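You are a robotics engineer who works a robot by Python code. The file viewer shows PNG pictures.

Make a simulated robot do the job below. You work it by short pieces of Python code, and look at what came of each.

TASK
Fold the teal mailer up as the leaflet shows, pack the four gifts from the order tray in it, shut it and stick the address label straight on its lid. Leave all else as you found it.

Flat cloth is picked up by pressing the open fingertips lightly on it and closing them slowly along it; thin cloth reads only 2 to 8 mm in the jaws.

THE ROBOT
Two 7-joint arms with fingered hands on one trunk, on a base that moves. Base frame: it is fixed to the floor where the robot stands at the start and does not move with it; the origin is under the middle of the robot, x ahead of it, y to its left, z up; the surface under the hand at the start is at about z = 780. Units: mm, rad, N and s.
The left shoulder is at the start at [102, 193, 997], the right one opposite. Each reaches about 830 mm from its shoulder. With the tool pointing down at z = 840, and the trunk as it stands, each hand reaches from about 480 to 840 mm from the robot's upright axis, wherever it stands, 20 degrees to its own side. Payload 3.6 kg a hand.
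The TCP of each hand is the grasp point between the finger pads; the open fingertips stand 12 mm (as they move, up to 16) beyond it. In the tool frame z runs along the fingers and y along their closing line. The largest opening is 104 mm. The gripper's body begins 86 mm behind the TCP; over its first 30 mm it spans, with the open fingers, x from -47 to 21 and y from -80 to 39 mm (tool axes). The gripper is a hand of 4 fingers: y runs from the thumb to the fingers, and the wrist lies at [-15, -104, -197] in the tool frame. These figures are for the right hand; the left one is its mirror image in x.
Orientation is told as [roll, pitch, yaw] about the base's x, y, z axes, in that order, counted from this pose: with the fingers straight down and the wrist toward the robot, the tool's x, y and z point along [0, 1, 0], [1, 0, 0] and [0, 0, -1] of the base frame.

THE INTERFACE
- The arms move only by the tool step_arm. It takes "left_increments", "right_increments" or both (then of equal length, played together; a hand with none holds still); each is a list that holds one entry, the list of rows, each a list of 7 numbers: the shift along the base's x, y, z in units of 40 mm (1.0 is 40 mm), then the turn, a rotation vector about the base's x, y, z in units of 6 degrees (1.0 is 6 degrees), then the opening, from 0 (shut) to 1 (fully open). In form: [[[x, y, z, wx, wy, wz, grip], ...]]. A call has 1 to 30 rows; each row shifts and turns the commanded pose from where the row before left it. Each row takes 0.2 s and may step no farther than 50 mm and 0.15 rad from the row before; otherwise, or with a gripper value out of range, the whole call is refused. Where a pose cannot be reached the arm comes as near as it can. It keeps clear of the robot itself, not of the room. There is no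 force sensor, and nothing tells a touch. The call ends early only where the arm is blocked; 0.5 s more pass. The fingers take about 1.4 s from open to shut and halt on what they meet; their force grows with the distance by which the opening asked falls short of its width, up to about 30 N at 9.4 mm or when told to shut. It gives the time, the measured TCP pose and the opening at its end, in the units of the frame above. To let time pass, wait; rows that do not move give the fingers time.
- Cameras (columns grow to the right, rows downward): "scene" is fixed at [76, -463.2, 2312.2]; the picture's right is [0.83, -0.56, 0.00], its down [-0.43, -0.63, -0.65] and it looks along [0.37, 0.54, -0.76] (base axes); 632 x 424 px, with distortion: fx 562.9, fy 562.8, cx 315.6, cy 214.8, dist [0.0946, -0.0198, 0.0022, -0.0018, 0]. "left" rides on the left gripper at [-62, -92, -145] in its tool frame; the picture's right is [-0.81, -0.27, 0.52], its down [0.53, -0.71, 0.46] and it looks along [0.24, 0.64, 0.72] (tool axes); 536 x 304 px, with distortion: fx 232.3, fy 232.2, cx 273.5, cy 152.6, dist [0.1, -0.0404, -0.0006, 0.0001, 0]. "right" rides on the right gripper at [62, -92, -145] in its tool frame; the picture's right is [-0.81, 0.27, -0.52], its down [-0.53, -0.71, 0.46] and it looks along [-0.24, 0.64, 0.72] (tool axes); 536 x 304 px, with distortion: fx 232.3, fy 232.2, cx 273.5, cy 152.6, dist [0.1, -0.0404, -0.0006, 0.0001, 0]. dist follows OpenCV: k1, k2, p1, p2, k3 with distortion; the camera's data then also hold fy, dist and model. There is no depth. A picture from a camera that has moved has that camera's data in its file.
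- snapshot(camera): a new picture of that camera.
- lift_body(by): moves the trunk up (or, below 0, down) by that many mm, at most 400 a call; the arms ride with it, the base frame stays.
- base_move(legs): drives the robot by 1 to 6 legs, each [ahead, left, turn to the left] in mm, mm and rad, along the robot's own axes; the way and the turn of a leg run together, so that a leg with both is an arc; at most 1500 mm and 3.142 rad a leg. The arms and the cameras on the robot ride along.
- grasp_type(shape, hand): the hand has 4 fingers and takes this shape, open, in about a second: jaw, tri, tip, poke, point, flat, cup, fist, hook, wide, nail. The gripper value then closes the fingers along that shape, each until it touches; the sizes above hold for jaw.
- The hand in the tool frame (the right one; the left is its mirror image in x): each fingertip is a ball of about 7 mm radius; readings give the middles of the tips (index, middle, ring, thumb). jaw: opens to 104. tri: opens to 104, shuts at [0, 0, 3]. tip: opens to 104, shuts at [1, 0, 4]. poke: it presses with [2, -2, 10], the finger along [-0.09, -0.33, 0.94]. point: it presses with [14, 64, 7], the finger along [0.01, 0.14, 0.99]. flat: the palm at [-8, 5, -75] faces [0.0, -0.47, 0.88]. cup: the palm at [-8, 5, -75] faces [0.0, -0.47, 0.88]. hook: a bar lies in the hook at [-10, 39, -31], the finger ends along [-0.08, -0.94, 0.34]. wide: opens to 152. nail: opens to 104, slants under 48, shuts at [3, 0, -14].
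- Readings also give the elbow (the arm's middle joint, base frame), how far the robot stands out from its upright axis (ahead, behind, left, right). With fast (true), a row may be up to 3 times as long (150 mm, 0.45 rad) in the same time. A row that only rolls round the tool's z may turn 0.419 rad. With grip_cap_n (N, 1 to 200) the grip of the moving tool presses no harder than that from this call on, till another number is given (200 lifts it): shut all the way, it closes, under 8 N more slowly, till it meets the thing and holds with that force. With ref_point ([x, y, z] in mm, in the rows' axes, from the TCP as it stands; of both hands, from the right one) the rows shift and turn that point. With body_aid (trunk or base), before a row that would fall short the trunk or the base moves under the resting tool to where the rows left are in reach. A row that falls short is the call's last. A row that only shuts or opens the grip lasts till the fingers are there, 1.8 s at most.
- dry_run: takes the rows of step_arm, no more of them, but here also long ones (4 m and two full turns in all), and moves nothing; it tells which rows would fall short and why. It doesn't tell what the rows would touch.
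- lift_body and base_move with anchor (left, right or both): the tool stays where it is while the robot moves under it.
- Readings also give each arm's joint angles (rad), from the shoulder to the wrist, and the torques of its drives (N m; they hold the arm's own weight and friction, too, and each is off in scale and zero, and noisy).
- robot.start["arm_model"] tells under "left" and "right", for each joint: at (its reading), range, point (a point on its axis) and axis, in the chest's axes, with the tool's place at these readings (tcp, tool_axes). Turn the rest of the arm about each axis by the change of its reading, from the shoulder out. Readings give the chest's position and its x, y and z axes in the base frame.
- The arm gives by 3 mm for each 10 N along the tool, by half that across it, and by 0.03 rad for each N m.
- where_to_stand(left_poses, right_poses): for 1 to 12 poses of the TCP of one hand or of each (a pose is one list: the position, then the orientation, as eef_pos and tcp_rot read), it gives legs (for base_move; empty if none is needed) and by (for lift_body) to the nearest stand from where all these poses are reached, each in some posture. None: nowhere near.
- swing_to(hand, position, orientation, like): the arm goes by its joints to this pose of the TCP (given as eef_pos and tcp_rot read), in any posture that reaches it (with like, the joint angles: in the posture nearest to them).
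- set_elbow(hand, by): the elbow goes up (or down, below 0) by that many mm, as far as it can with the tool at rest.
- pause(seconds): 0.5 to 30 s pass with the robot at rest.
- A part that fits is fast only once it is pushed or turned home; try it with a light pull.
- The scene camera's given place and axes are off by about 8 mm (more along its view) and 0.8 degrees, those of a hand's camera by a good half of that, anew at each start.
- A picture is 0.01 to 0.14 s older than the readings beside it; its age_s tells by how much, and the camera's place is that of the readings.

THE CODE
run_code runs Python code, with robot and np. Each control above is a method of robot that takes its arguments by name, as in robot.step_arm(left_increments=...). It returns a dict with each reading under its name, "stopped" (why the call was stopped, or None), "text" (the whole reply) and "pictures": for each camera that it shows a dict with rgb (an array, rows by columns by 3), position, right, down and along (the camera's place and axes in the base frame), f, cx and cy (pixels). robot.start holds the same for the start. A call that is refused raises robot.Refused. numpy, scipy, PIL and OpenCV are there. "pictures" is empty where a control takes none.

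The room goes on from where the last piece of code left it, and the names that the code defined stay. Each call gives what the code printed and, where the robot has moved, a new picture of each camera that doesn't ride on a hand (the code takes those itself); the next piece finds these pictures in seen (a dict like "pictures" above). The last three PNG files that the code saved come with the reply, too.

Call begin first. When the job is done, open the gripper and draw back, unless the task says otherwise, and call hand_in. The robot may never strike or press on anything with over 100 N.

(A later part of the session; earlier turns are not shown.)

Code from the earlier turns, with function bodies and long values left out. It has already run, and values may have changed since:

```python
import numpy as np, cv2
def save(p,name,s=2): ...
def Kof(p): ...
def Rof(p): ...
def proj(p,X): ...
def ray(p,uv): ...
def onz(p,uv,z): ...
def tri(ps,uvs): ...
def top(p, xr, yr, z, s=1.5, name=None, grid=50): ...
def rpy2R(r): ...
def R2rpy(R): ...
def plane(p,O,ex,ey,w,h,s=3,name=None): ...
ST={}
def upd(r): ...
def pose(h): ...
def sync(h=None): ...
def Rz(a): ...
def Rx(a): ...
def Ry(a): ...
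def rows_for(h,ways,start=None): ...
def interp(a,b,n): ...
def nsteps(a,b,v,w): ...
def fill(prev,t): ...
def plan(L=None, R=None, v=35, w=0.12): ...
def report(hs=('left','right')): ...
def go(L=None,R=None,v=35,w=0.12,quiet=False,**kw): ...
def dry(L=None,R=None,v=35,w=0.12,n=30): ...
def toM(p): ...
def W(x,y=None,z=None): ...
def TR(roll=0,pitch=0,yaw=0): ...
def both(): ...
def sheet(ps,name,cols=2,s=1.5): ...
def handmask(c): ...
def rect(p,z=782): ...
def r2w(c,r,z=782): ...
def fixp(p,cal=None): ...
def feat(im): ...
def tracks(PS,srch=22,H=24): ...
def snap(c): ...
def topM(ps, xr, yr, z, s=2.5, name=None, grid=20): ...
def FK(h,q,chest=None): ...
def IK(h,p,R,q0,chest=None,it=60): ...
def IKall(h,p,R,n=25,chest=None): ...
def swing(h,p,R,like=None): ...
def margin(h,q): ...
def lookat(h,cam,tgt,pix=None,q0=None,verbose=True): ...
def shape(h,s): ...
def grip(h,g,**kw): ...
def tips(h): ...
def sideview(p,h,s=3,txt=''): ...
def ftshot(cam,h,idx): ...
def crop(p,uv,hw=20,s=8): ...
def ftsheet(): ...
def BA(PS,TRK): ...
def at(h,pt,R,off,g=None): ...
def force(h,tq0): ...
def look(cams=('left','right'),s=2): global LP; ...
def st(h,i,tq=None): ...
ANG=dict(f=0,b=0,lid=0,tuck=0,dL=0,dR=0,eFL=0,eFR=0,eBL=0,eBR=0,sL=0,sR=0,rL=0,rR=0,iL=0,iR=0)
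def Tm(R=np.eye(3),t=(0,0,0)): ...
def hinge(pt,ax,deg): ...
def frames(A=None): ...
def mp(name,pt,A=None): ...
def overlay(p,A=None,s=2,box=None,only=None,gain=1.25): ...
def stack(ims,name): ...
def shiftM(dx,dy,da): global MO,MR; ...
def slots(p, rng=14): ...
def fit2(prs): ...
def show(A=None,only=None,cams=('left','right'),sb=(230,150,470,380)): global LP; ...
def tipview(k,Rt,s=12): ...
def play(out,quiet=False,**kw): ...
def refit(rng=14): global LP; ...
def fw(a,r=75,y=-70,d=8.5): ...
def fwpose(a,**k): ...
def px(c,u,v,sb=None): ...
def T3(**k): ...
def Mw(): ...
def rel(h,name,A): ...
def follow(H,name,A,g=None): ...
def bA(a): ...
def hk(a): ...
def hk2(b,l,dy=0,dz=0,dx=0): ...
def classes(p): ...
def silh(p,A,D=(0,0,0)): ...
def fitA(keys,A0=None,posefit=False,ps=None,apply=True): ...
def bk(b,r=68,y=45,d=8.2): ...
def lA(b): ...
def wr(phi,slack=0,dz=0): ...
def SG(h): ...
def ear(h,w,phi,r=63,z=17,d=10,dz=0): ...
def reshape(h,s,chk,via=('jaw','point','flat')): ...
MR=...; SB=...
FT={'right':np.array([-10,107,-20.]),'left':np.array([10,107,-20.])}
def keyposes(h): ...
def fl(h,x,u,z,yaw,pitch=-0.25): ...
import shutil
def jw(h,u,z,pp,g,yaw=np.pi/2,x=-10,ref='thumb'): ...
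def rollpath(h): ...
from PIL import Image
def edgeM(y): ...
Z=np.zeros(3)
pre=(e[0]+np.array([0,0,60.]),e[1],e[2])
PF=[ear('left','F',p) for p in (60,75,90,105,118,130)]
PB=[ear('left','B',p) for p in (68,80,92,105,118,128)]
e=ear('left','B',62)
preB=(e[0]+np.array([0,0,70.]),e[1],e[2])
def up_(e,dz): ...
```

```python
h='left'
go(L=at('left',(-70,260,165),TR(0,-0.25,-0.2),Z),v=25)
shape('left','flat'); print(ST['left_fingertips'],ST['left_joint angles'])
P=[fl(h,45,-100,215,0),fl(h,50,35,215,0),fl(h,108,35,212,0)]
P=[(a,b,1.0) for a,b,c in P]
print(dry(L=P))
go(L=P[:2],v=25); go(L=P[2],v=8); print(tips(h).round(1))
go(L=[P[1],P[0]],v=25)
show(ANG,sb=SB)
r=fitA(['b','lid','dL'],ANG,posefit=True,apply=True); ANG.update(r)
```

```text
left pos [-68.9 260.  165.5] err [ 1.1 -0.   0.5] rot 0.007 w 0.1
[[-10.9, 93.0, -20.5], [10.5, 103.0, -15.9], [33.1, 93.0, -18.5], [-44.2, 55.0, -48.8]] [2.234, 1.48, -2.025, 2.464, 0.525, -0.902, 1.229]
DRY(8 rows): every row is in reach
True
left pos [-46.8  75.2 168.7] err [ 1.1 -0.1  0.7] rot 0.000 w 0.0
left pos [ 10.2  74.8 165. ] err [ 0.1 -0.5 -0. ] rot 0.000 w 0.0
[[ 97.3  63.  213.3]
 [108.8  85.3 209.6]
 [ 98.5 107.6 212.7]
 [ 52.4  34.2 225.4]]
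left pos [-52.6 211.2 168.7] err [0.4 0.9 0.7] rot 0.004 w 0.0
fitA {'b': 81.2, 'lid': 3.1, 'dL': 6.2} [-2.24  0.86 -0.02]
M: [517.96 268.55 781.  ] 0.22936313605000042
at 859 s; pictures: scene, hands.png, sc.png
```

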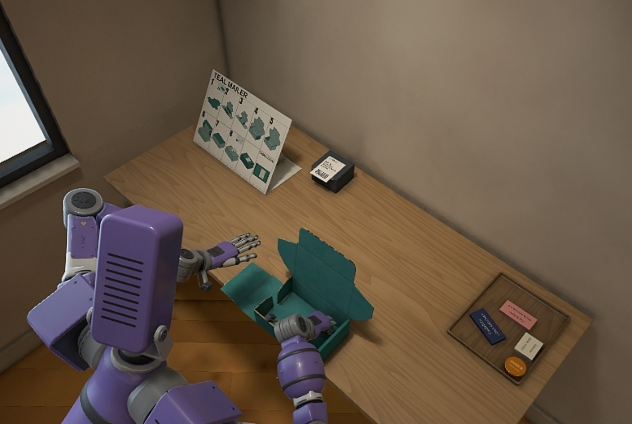

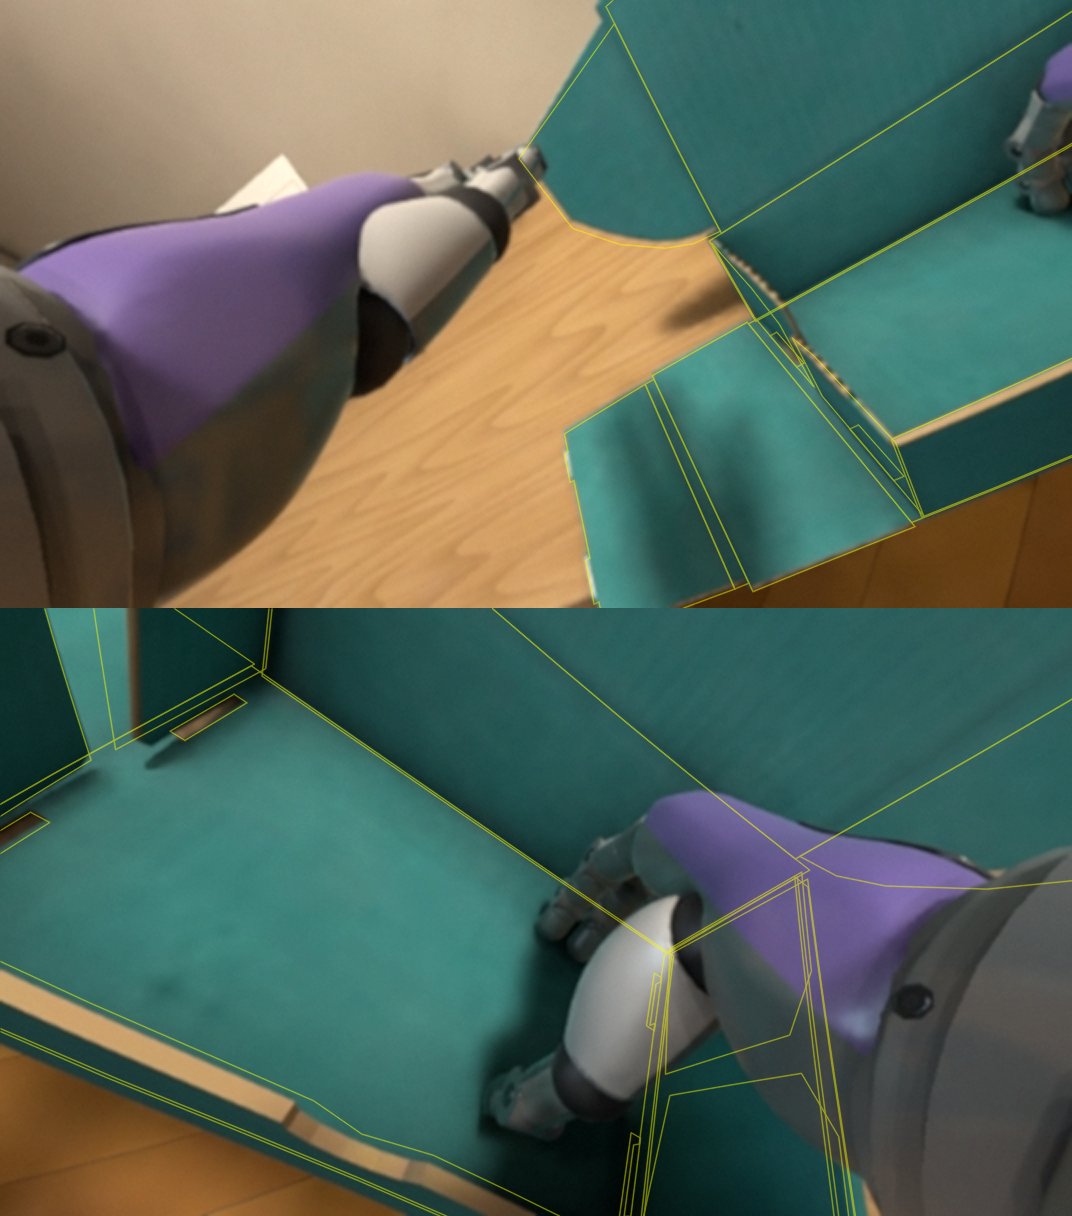

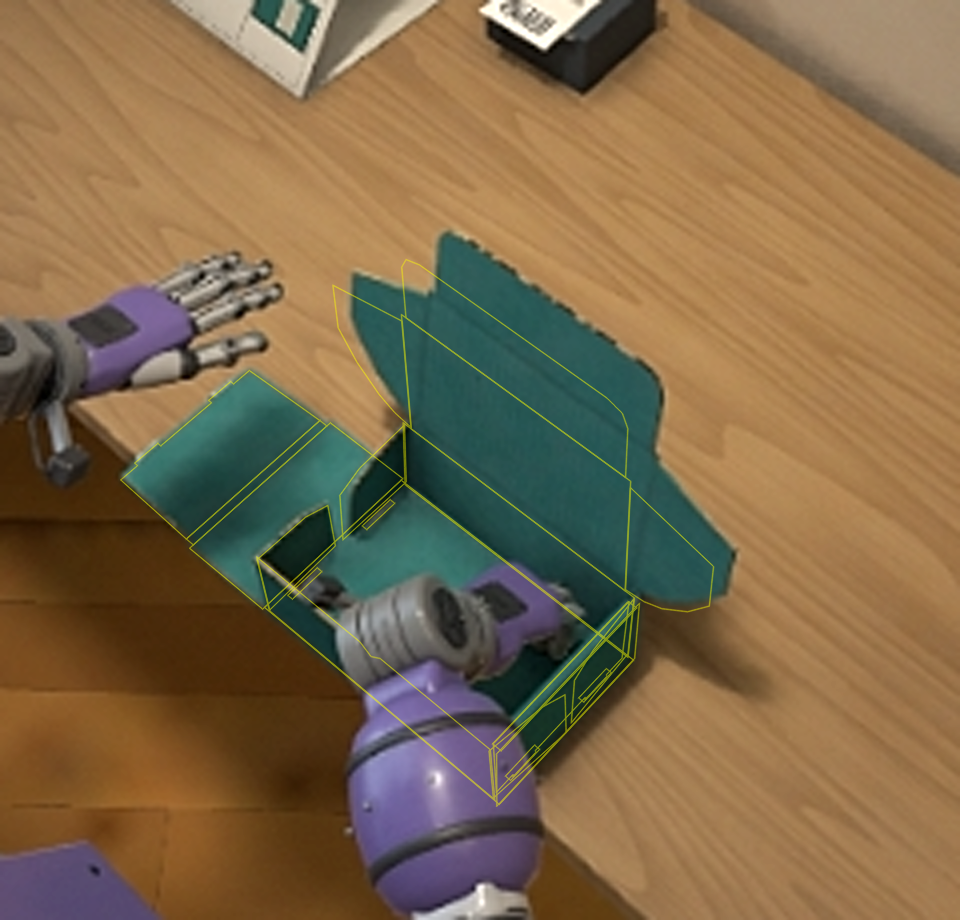

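```python
def setM(o,yaw):
    cur=np.arctan2(MR[1,0],MR[0,0]); d=toM(np.array([o[0],o[1],781.])); shiftM(d[0],d[1],yaw-cur)
setM((520.3,268.3),0.247)
ANG.update({'b':84.5,'lid':0,'dL':2,'eFL':90,'eBL':96,'f':86.5})
def flr(h,x,u,z,yaw,pitch,roll):
    s=1 if h=='left' else -1
    return at(h,(x,s*(120-u),z),TR(s*roll,pitch,-s*yaw),FT[h],1.0)
ex=edgeM(200); print(ex)
P=[flr(h,0,-140,130,0,-0.3,0),flr(h,-95,-120,40,0,-0.45,0.15),flr(h,-98,-80,-16,0,-0.5,0.25)]
print(dry(L=P+[flr(h,ex-12,-80,-16,0,-0.5,0.25),flr(h,ex-12,-80,22,0,-0.5,0.25),flr(h,-25,-78,30,0.2,-0.5,0.25)]))
```

```text
M: [520.3 268.3 781. ] 0.24699999999999997
-50.77510295415293
DRY(17 rows): every row is in reach
True
at 859 s; pictures: scene
```

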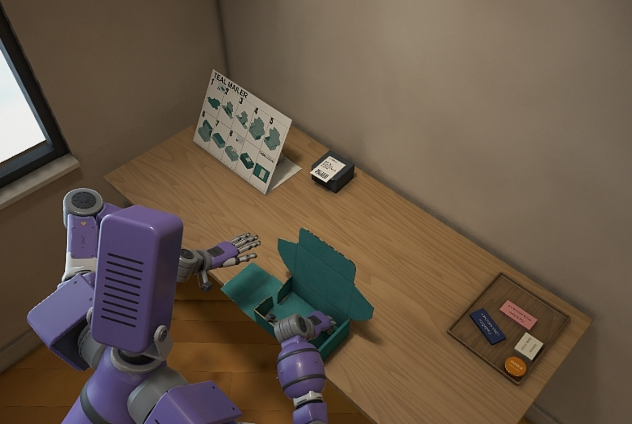

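```python
go(L=P,v=28); print(tips(h).round(1))
go(L=flr(h,-68,-80,-16,0,-0.5,0.25),v=10); t=tips(h); print(t.round(1))
show(ANG,sb=SB)
```

```text
left pos [-180.1  197.3  -87.8] err [ 0.3  1.5 -0.5] rot 0.006 w 0.0
[[-106.2  179.8  -22.4]
 [ -97.9  202.2  -17.3]
 [-110.1  223.3  -13.2]
 [-149.   146.3  -28.6]]
left pos [-148.3  196.   -86.8] err [2.1 0.1 0.5] rot 0.007 w 0.0
[[ -74.3  178.4  -21.4]
 [ -66.   200.7  -16.4]
 [ -78.2  221.9  -12.3]
 [-117.2  145.   -27.6]]
at 863 s; pictures: scene, hands.png, sc.png
```

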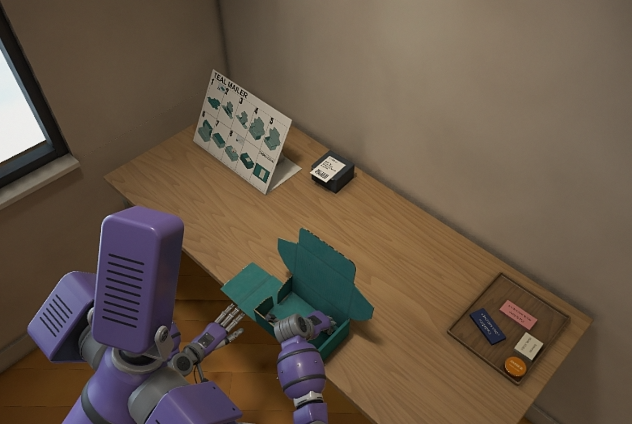

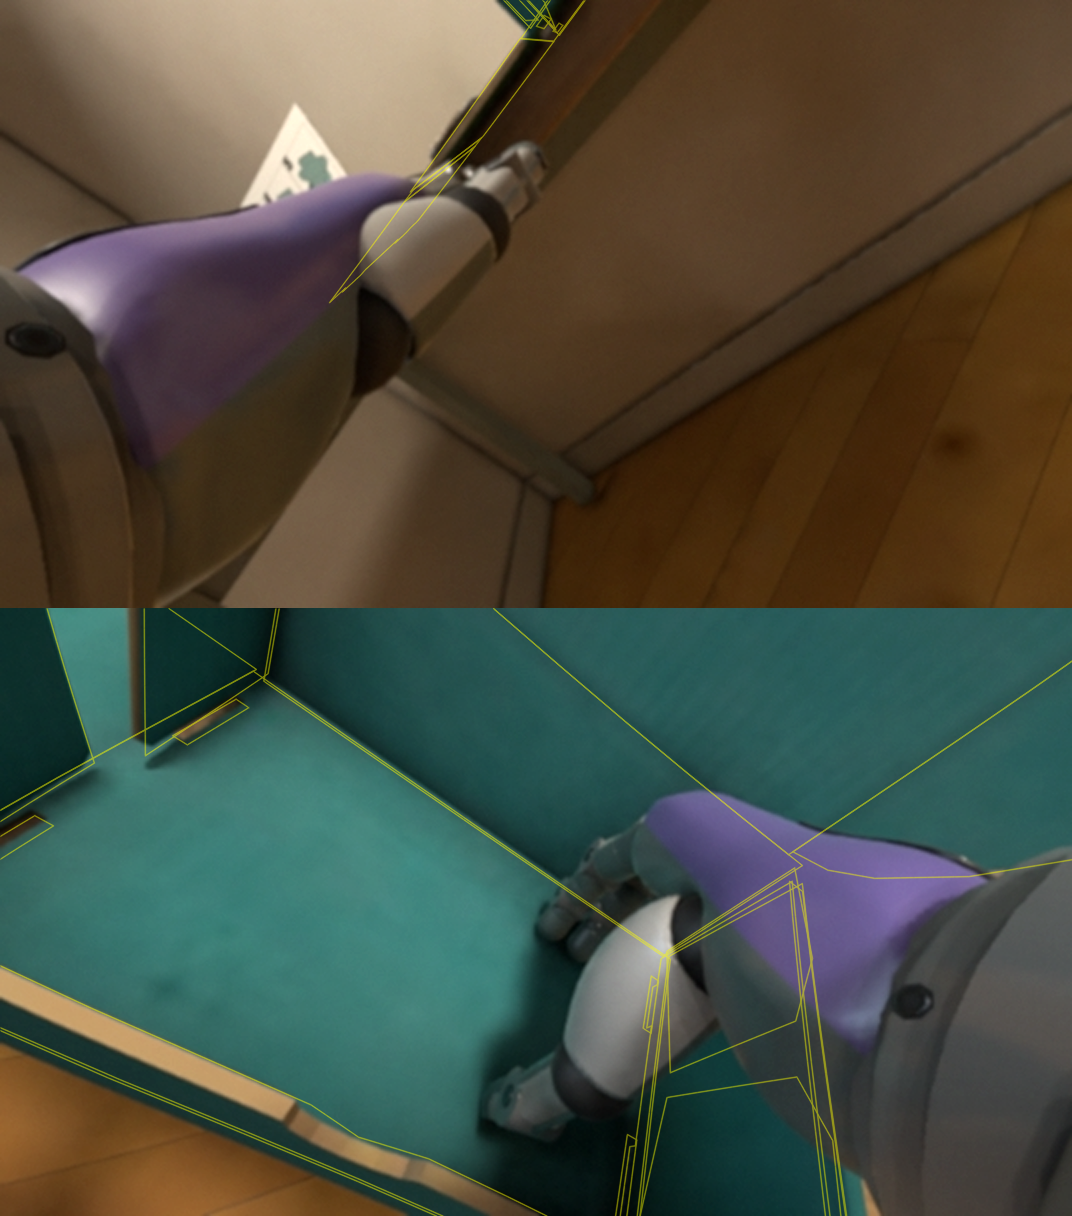

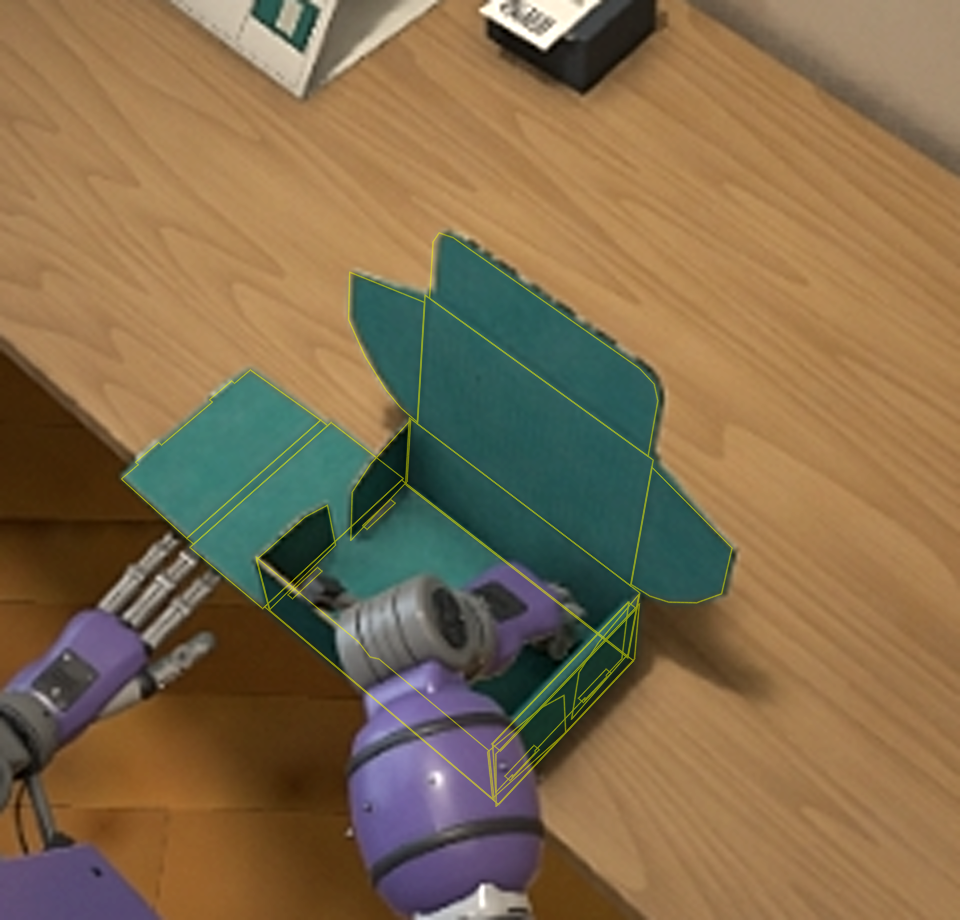

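```python
go(L=[flr(h,-65,-74,-14,0.12,-0.52,0.3),flr(h,-64,-72,22,0.12,-0.52,0.35)],v=7); print(tips(h).round(1))
go(L=[flr(h,-50,-72,28,0.35,-0.5,0.35),flr(h,-28,-70,38,0.7,-0.45,0.2)],v=8,w=0.07); print(tips(h).round(1))
ANG['sL']=35
show(ANG,sb=SB)
```

```text
left pos [-144.   200.5  -52. ] err [ 0.4  0.6 -0.8] rot 0.006 w 0.0
[[ -72.8  172.3   12.6]
 [ -62.8  194.4   20.6]
 [ -74.   214.9   25.6]
 [-117.5  142.4    2.8]]
left pos [-94.3 242.  -30.1] err [ 2.9  0.6 -1.2] rot 0.005 w 96.2
[[ -44.9  180.3   30.9]
 [ -23.5  191.4   33.6]
 [ -19.6  214.9   39.4]
 [-100.4  182.6   29.1]]
at 868 s; pictures: scene, hands.png, sc.png
```

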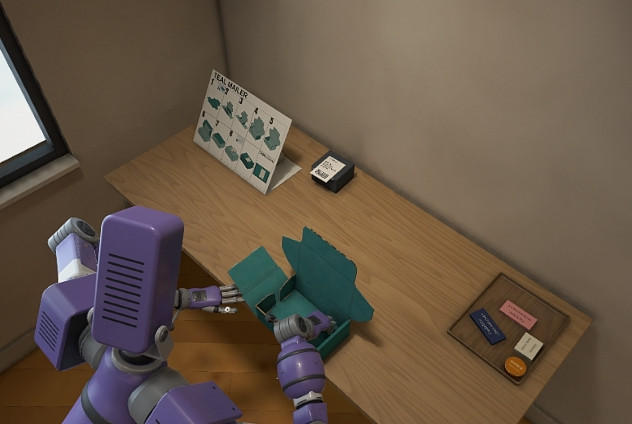

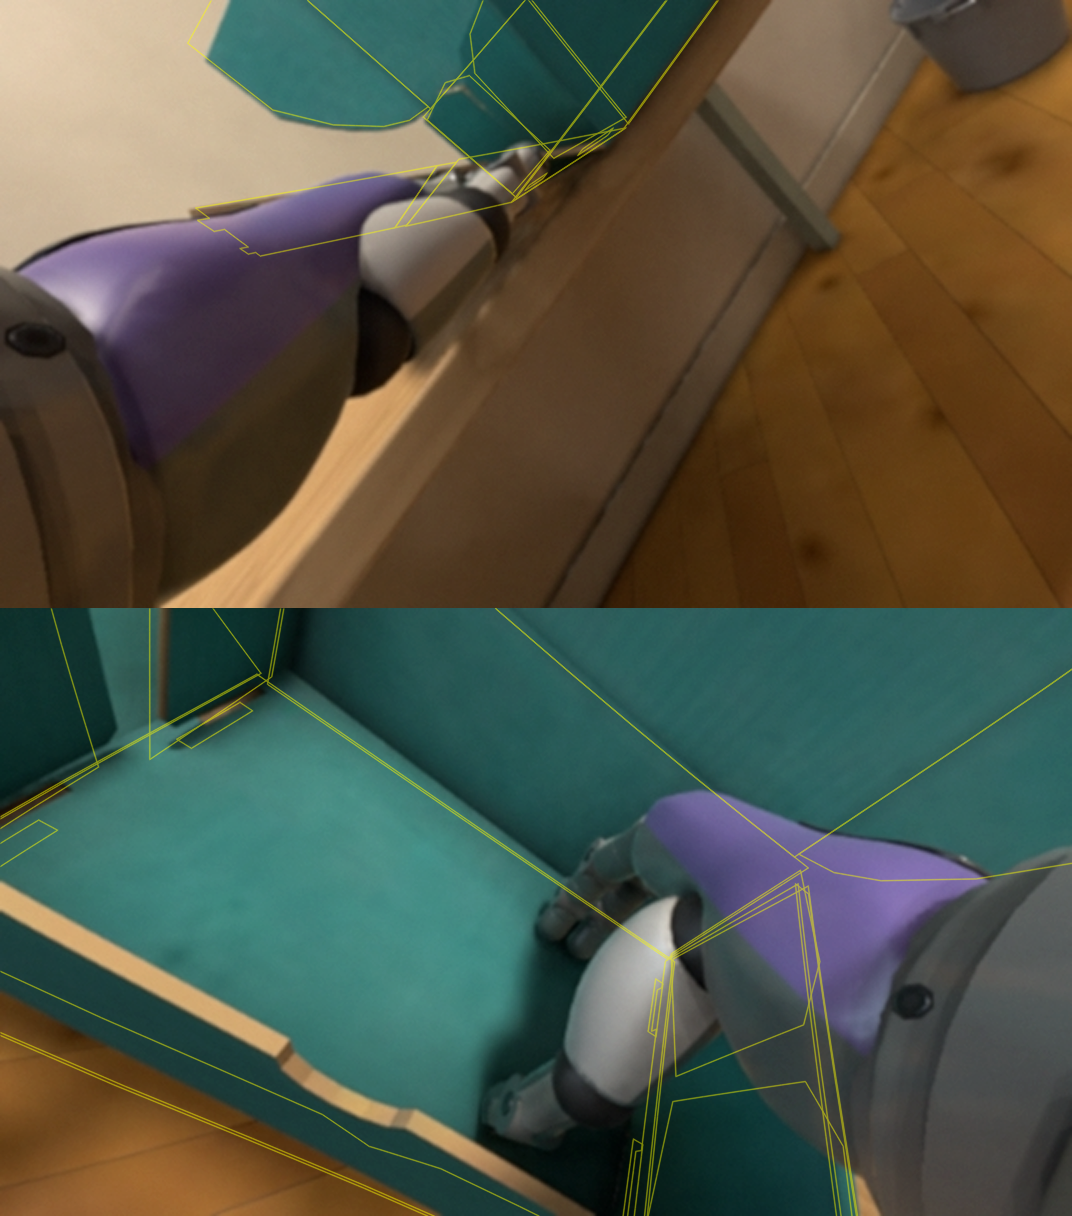

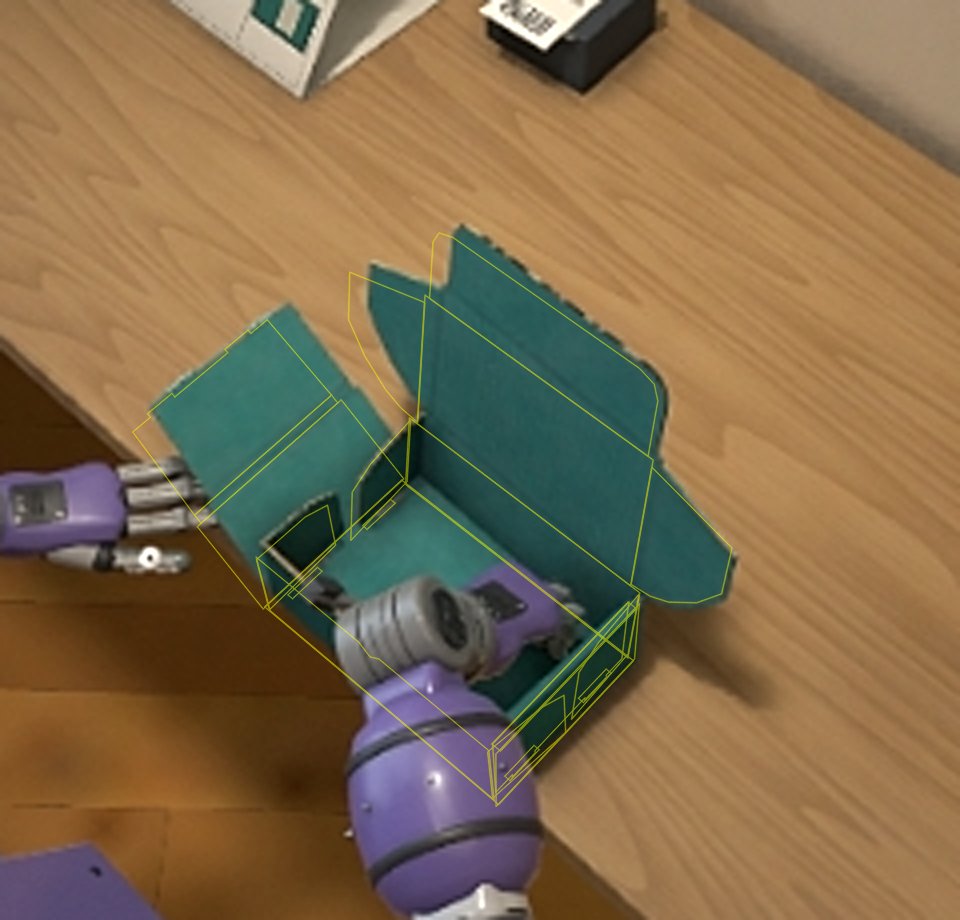

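```python
shiftM(7,0,-0.07)
r=fitA(['sL','b','f'],ANG,posefit=True,apply=True); ANG.update(r)
print(tips('left').round(1),tips('right').round(1))
show(ANG,sb=SB)
```

```text
M: [527.09 270.01 781.  ] 0.17699999999999996
fitA {'sL': 35.7, 'b': 83.6, 'f': 87.7} [-2.58  1.03  0.01]
M: [524.37 270.57 781.  ] 0.18977230235816075
[[ -59.6  176.    30.9]
 [ -38.8  188.2   33.6]
 [ -36.3  212.    39.4]
 [-115.1  175.1   29.1]] [[ 39.3 -41.8  10.1]
 [ 40.4 -58.4  10.1]
 [ 40.5 -75.7  13.8]
 [-41.7 -52.9   9.8]]
at 868 s; pictures: hands.png, sc.png
```

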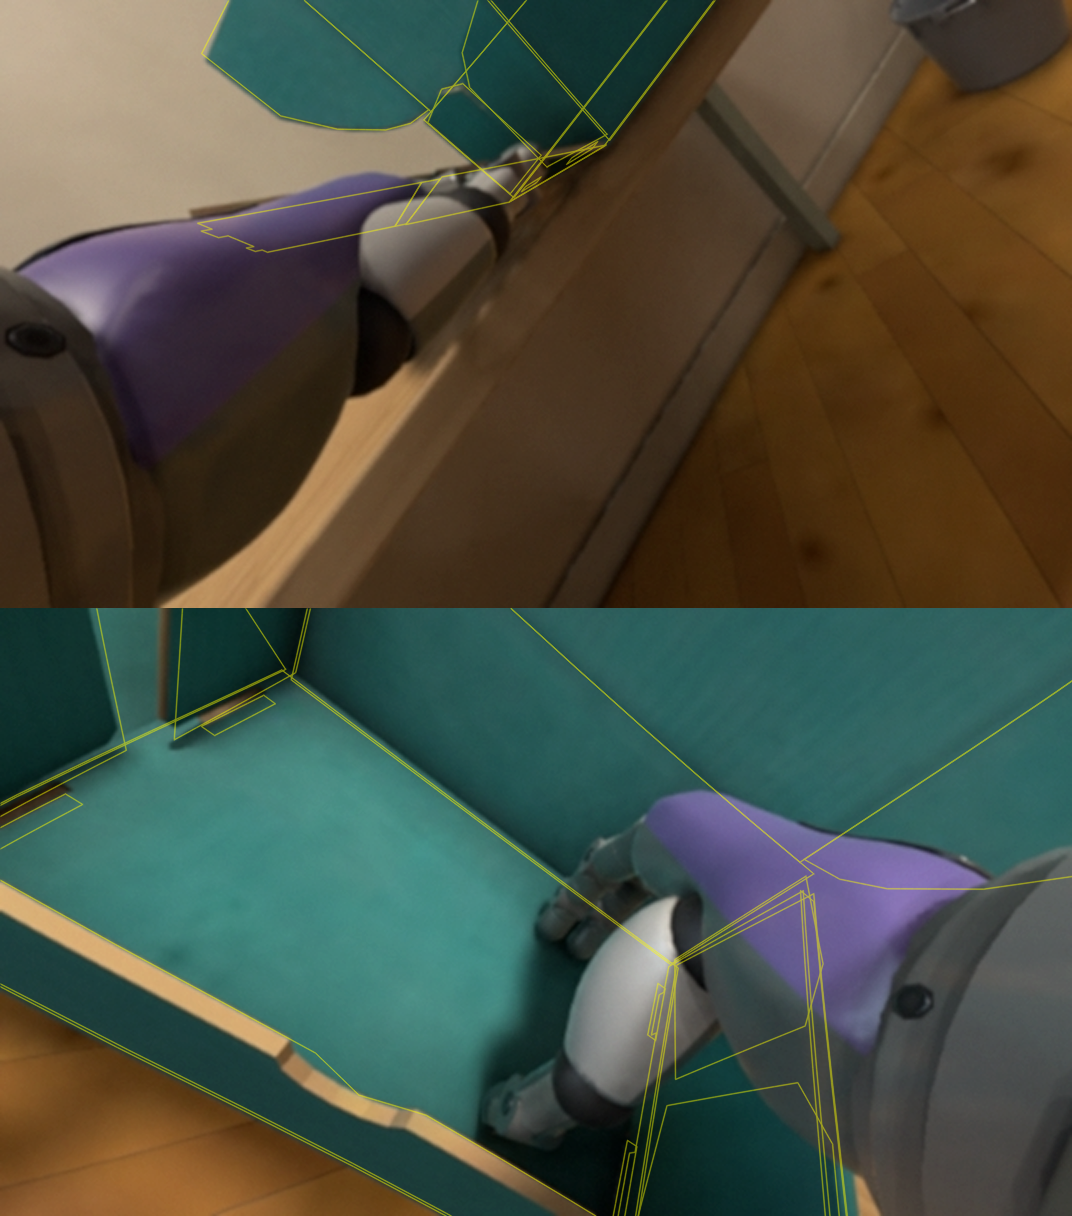

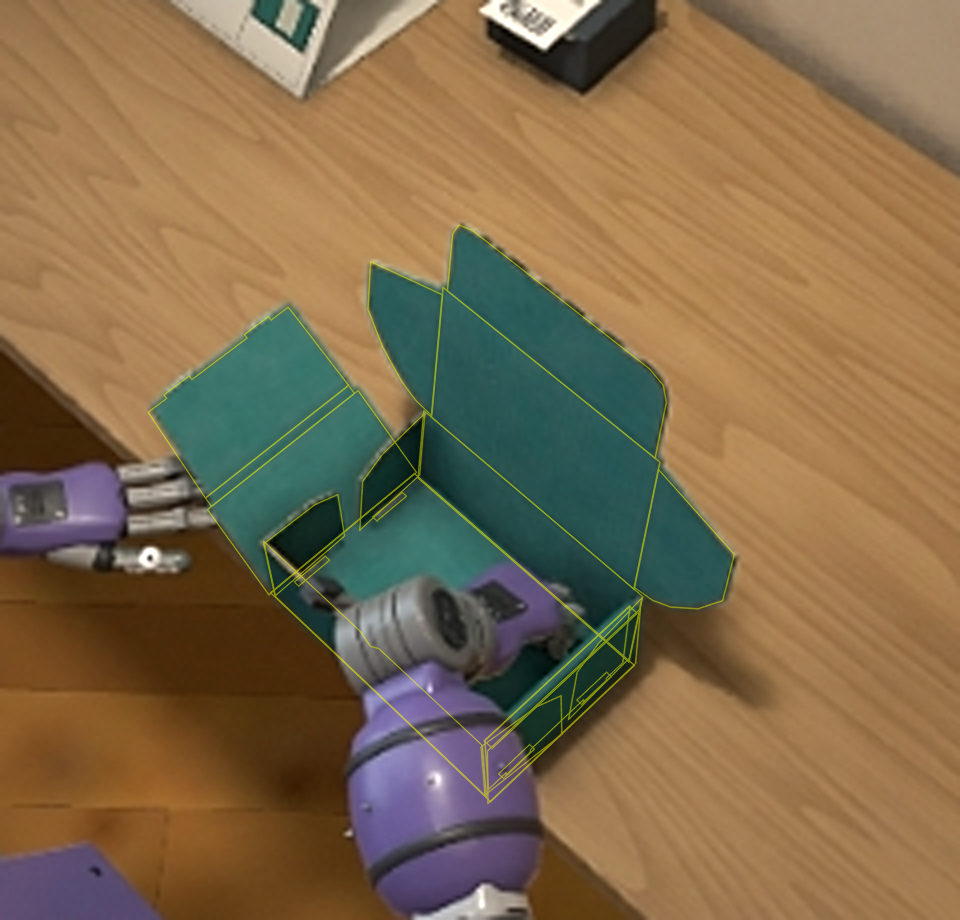

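```python
P2=[flr(h,-32,-54,56,0.9,-0.42,0.05),flr(h,-22,-32,66,1.05,-0.42,0),flr(h,-15,-18,68,1.15,-0.42,0),flr(h,-12,-6,66,1.2,-0.42,0)]
print(dry(L=P2))
go(L=P2,v=7,w=0.08); print(tips(h).round(1))
ANG['sL']=90
show(ANG,sb=SB); shutil.copy('hands.png','h_a.png')
go(L=[fl(h,-12,-40,62,1.2,-0.42),fl(h,-30,-130,70,1.2,-0.42),fl(h,-40,-190,130,1.2,-0.3)],v=20)
ANG['sL']=54
show(ANG,sb=SB)
r=fitA(['sL','b'],ANG,posefit=True,apply=False); ANG.update(r)
Image.open('h_a.png').save('h_a2.png')
```

```text
DRY(7 rows): every row is in reach
True
left pos [-51.6 207.    4.1] err [1.6 1.9 1. ] rot 0.007 w 96.2
[[-34.  130.4  66.5]
 [ -9.2 128.2  64.5]
 [  7.8 145.9  66.4]
 [-77.9 163.4  71.1]]
left pos [-81.9 394.6  80.2] err [ 1.7 -0.9  2. ] rot 0.002 w 96.2
fitA {'sL': 54.1, 'b': 83.6} [0.13 0.03 0.  ]
at 875 s; pictures: scene, hands.png, sc.png, h_a2.png
```

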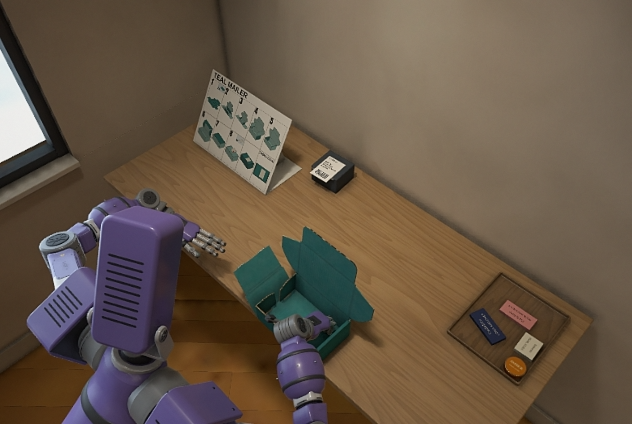

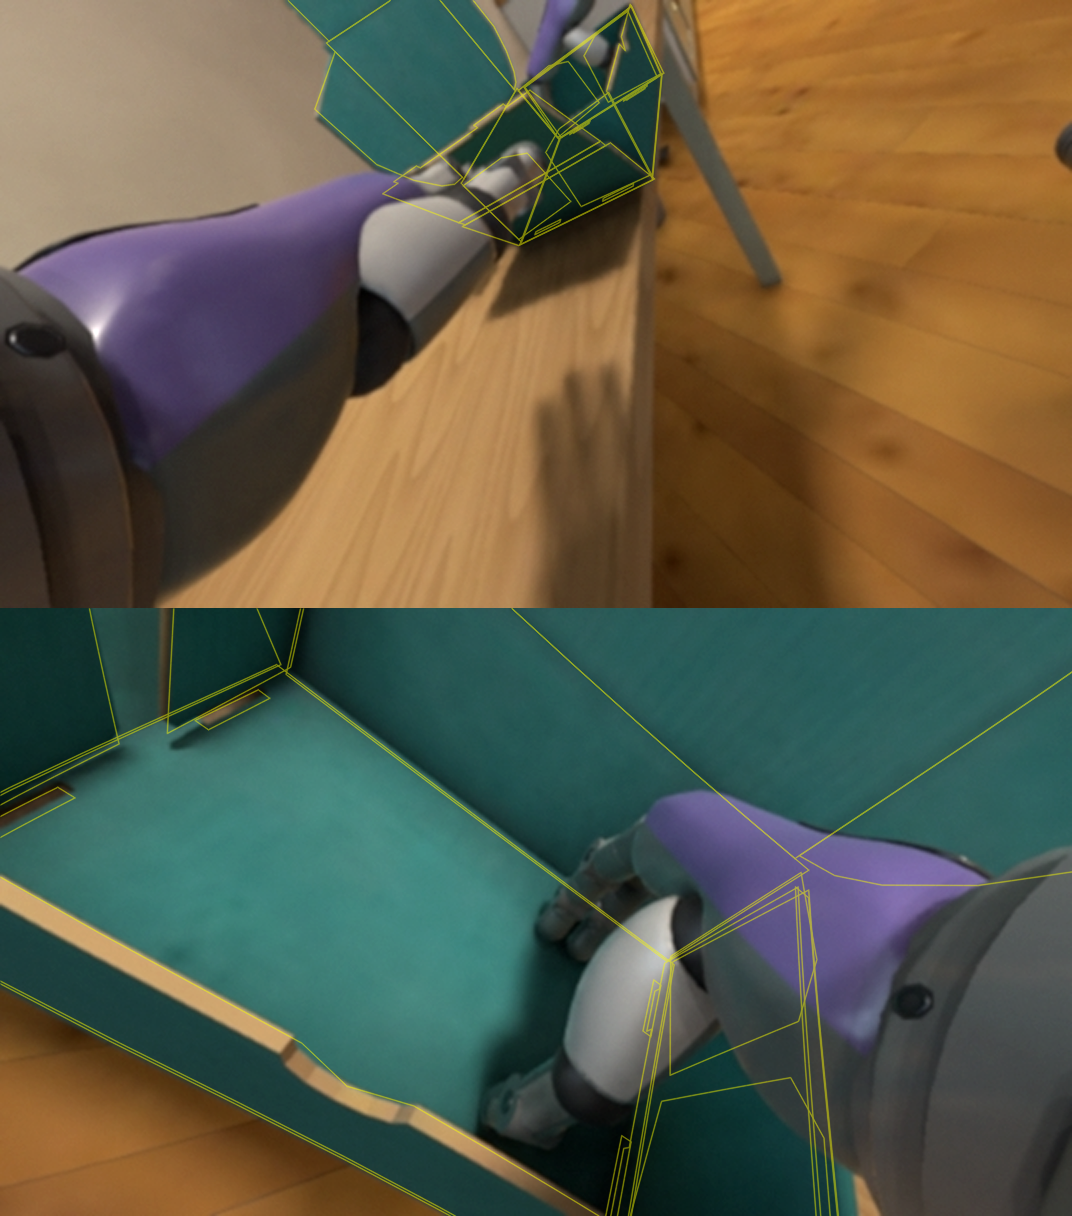

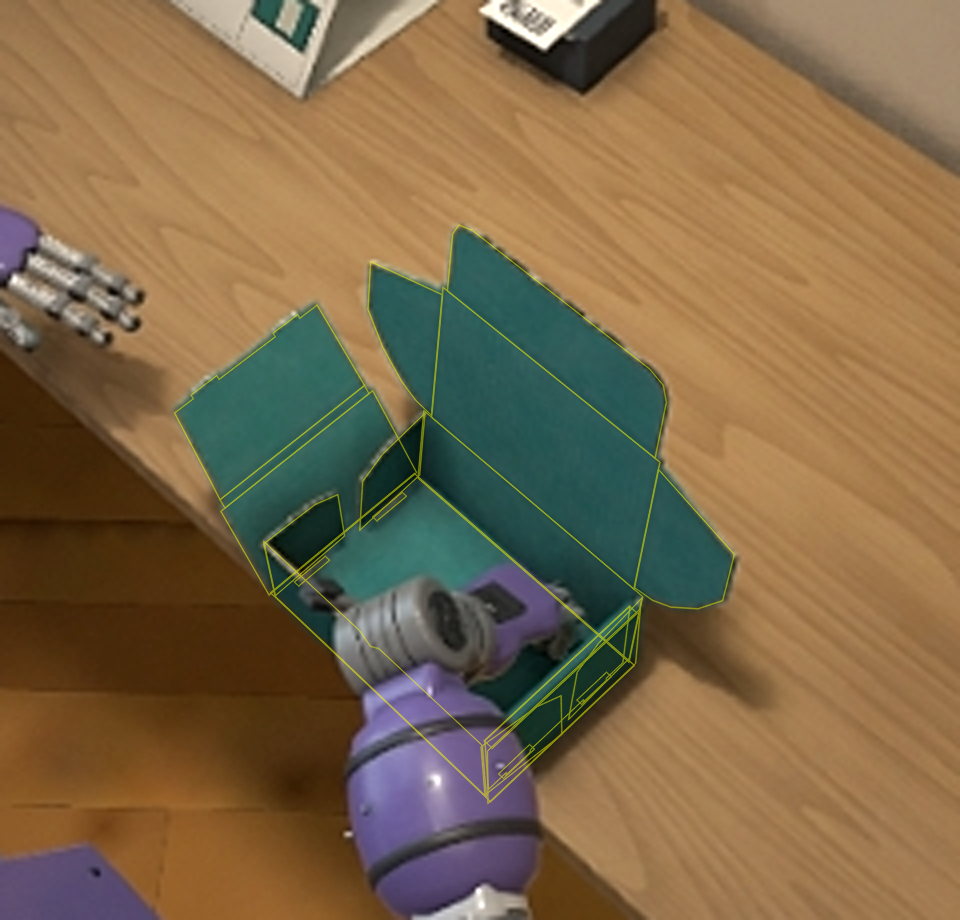

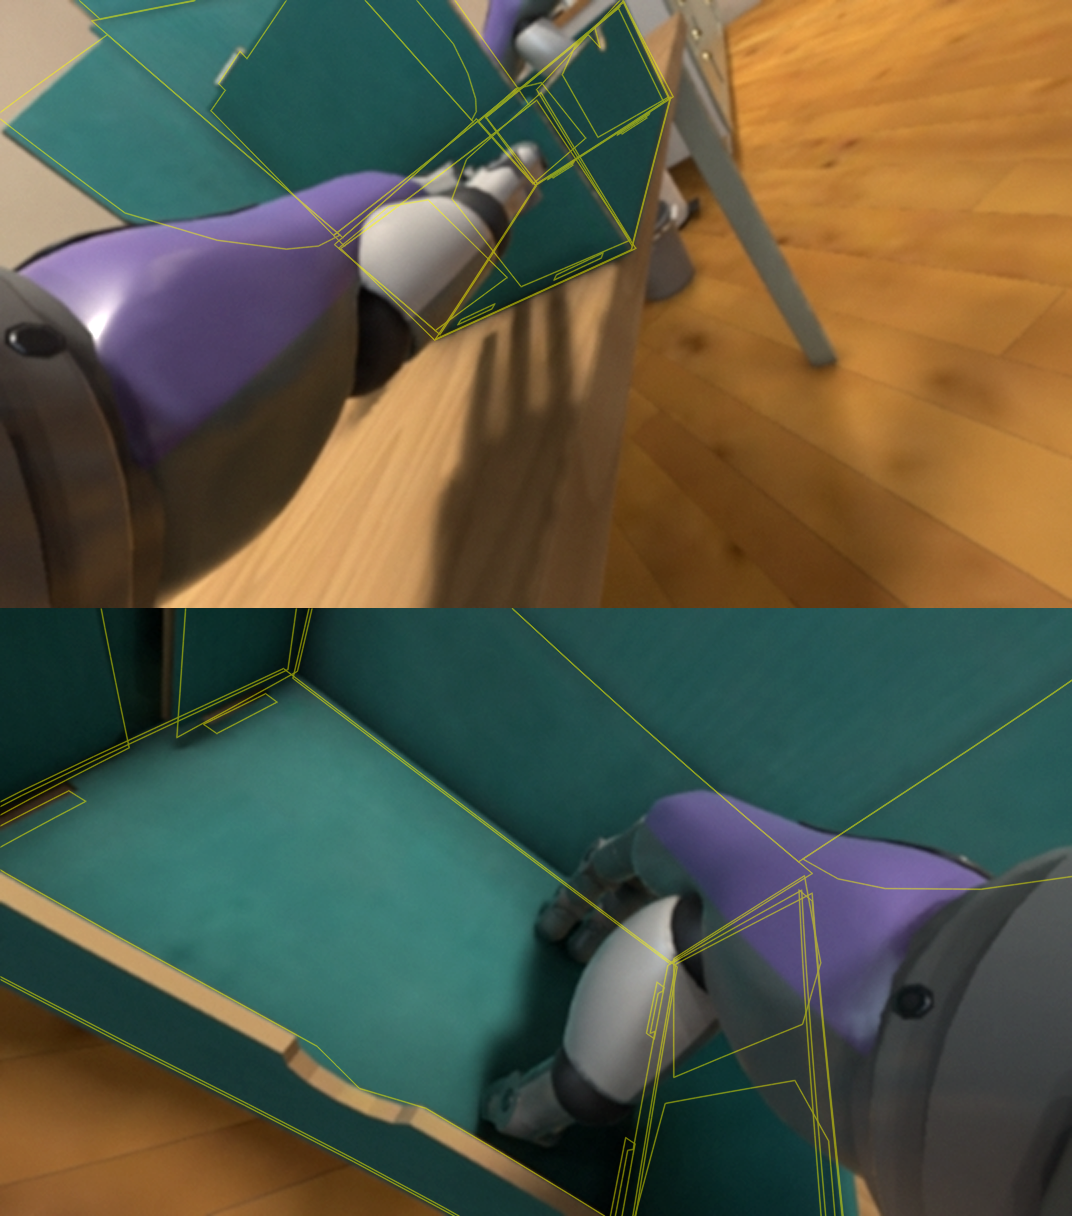

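```python
shape('left','jaw')
P=rollpath('left')
p0=jw(h,-190,125,0.8,0.55,1.15,ref='fin')
ok=dry(L=[p0]+P,v=45,w=0.14); print(ST['left_joint angles'])
if ok:
    go(L=[p0,P[0]],v=25); 
    go(L=P[1:4],v=10); print(tips(h).round(1))
    go(L=P[4],v=7); print(tips(h).round(1))
    go(L=P[5],v=8,w=0.07); print(tips(h).round(1))
    ANG['sL']=90; ANG['rL']=60; ANG['iL']=28
show(ANG,sb=SB)
```

```text
DRY(24 rows): every row is in reach
[0.85, 1.23, -0.482, 1.314, -0.894, 1.255, 1.593]
left pos [-18.2 274.7  74.2] err [ 1.4 -1.8  1.1] rot 0.004 w 56.9
left pos [-10.3 152.1  91.6] err [ 1.3  1.  -0.3] rot 0.003 w 56.0
[[-15.6 130.3 119.3]
 [  2.5 131.3 118.9]
 [ 18.7 135.2 122.4]
 [-11.3 169.3  59.9]]
left pos [ -8.9 111.8  91.1] err [ 1.1  0.5 -0.5] rot 0.005 w 57.4
[[-15.3  88.5 117.9]
 [  1.3  88.7 118.9]
 [ 18.7  92.1 121.4]
 [ -8.7 129.9  59.9]]
left pos [-8.4 99.5 79.2] err [ 1.6  0.9 -0.5] rot 0.004 w 56.2
[[-14.8  66.5  92.5]
 [  2.8  67.6  92. ]
 [ 19.3  68.1  97.2]
 [ -8.5 130.1  58.3]]
at 885 s; pictures: scene, hands.png, sc.png
```

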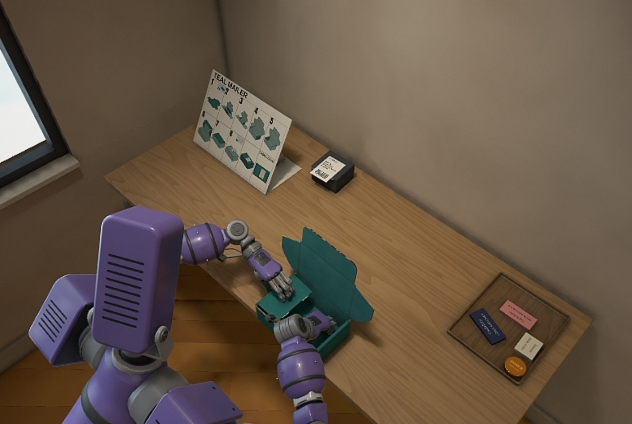

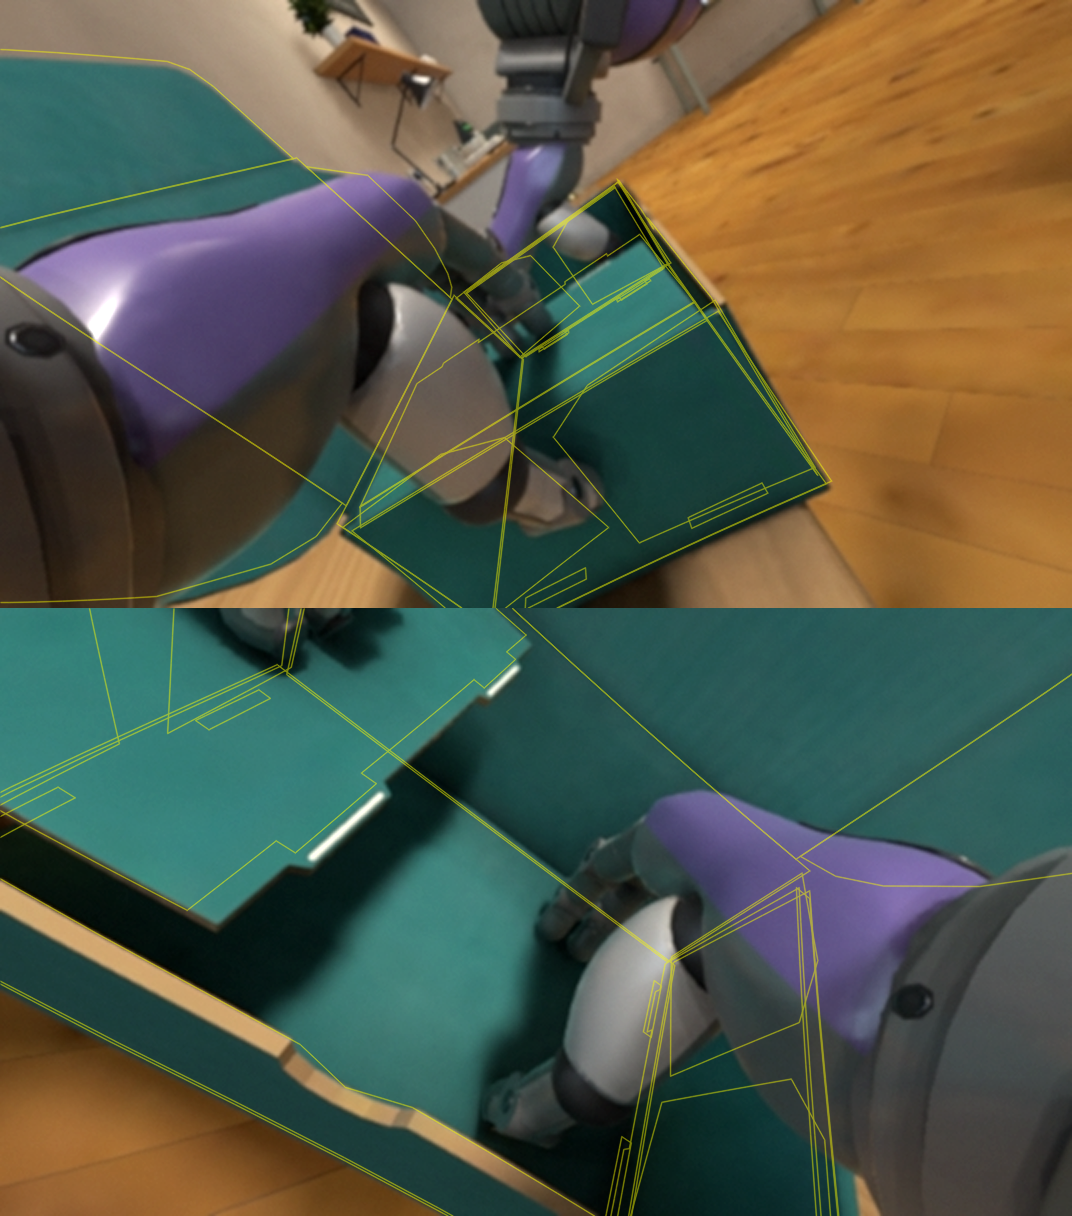

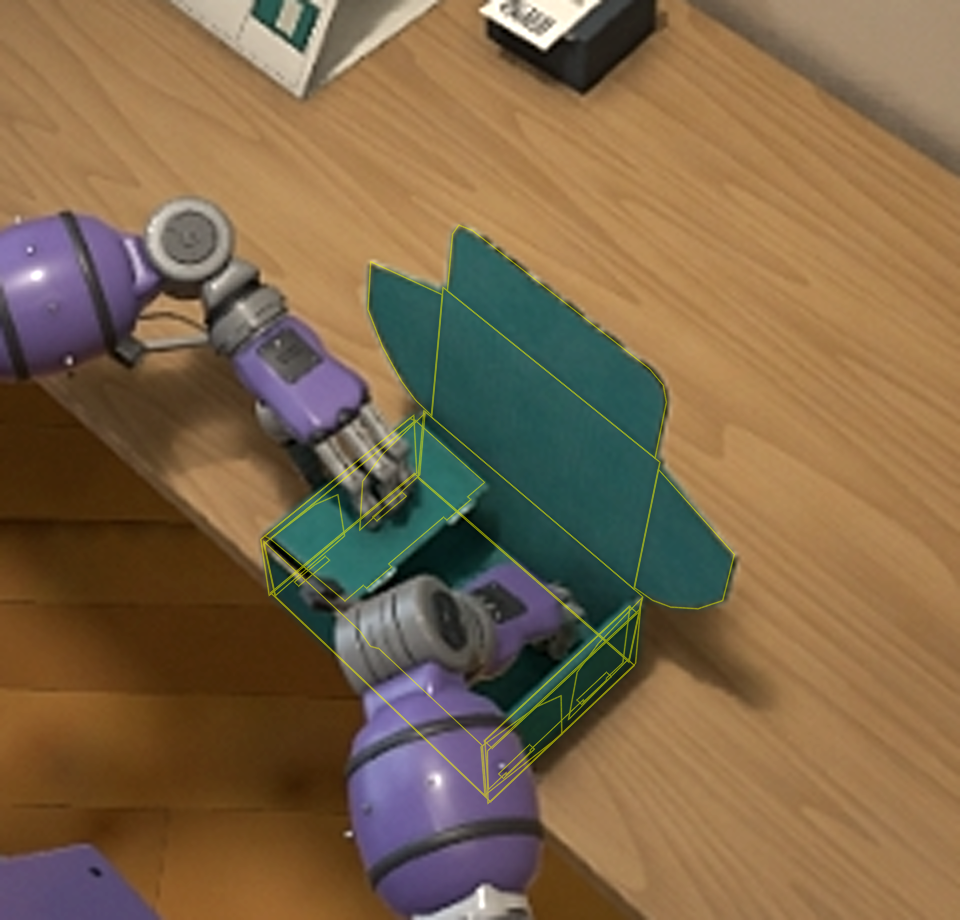

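```python
Q=[jw(h,-9,52,0.15,0.55),jw(h,-9,43,0,0.4),jw(h,-9,35,0,0.24)]
go(L=Q,v=4,w=0.06); print(tips(h).round(1))
Q=[jw(h,8.5,36,0,0.16,ref='tcp'),jw(h,6.5,35,0,0.08,ref='tcp'),jw(h,5,35,0,0.0,ref='tcp')]
for q in Q:
    go(L=q,v=1.2); print(tips(h)[[0,1,3]].round(1).tolist())
upd(robot.pause(seconds=0.6)); report()
ANG['rL']=90; ANG['iL']=90
show(ANG,sb=SB)
```

```text
left pos [ -8.9 109.8  38.4] err [1.1 1.3 0.9] rot 0.006 w 30.9
[[-15.2  90.6  34.8]
 [  0.9  89.2  36.2]
 [ 17.5  87.8  38.7]
 [-10.2 126.5  37. ]]
left pos [ -8.3 110.2  38.4] err [ 1.7 -1.3  2.4] rot 0.002 w 21.8
[[-14.0, 93.1, 34.2], [1.8, 92.3, 35.0], [-9.1, 124.7, 35.9]]
left pos [ -7.2 115.   36.3] err [2.8 1.5 1.3] rot 0.003 w 15.2
[[-12.4, 103.4, 34.4], [3.1, 103.3, 34.5], [-7.6, 123.2, 35.8]]
left pos [ -9.1 114.   36.9] err [ 0.9 -1.   1.9] rot 0.001 w 12.6
[[-14.0, 103.8, 34.3], [1.8, 102.8, 34.6], [-9.2, 122.1, 35.5]]
left pos [ -9.3 114.1  36.8] err [ 0.7 -0.9  1.8] rot 0.002 w 12.6
right pos [ -1.5 -51.3  13. ] err [1.9 0.2 5. ] rot 0.007 w 63.8
at 892 s; pictures: scene, hands.png, sc.png
```

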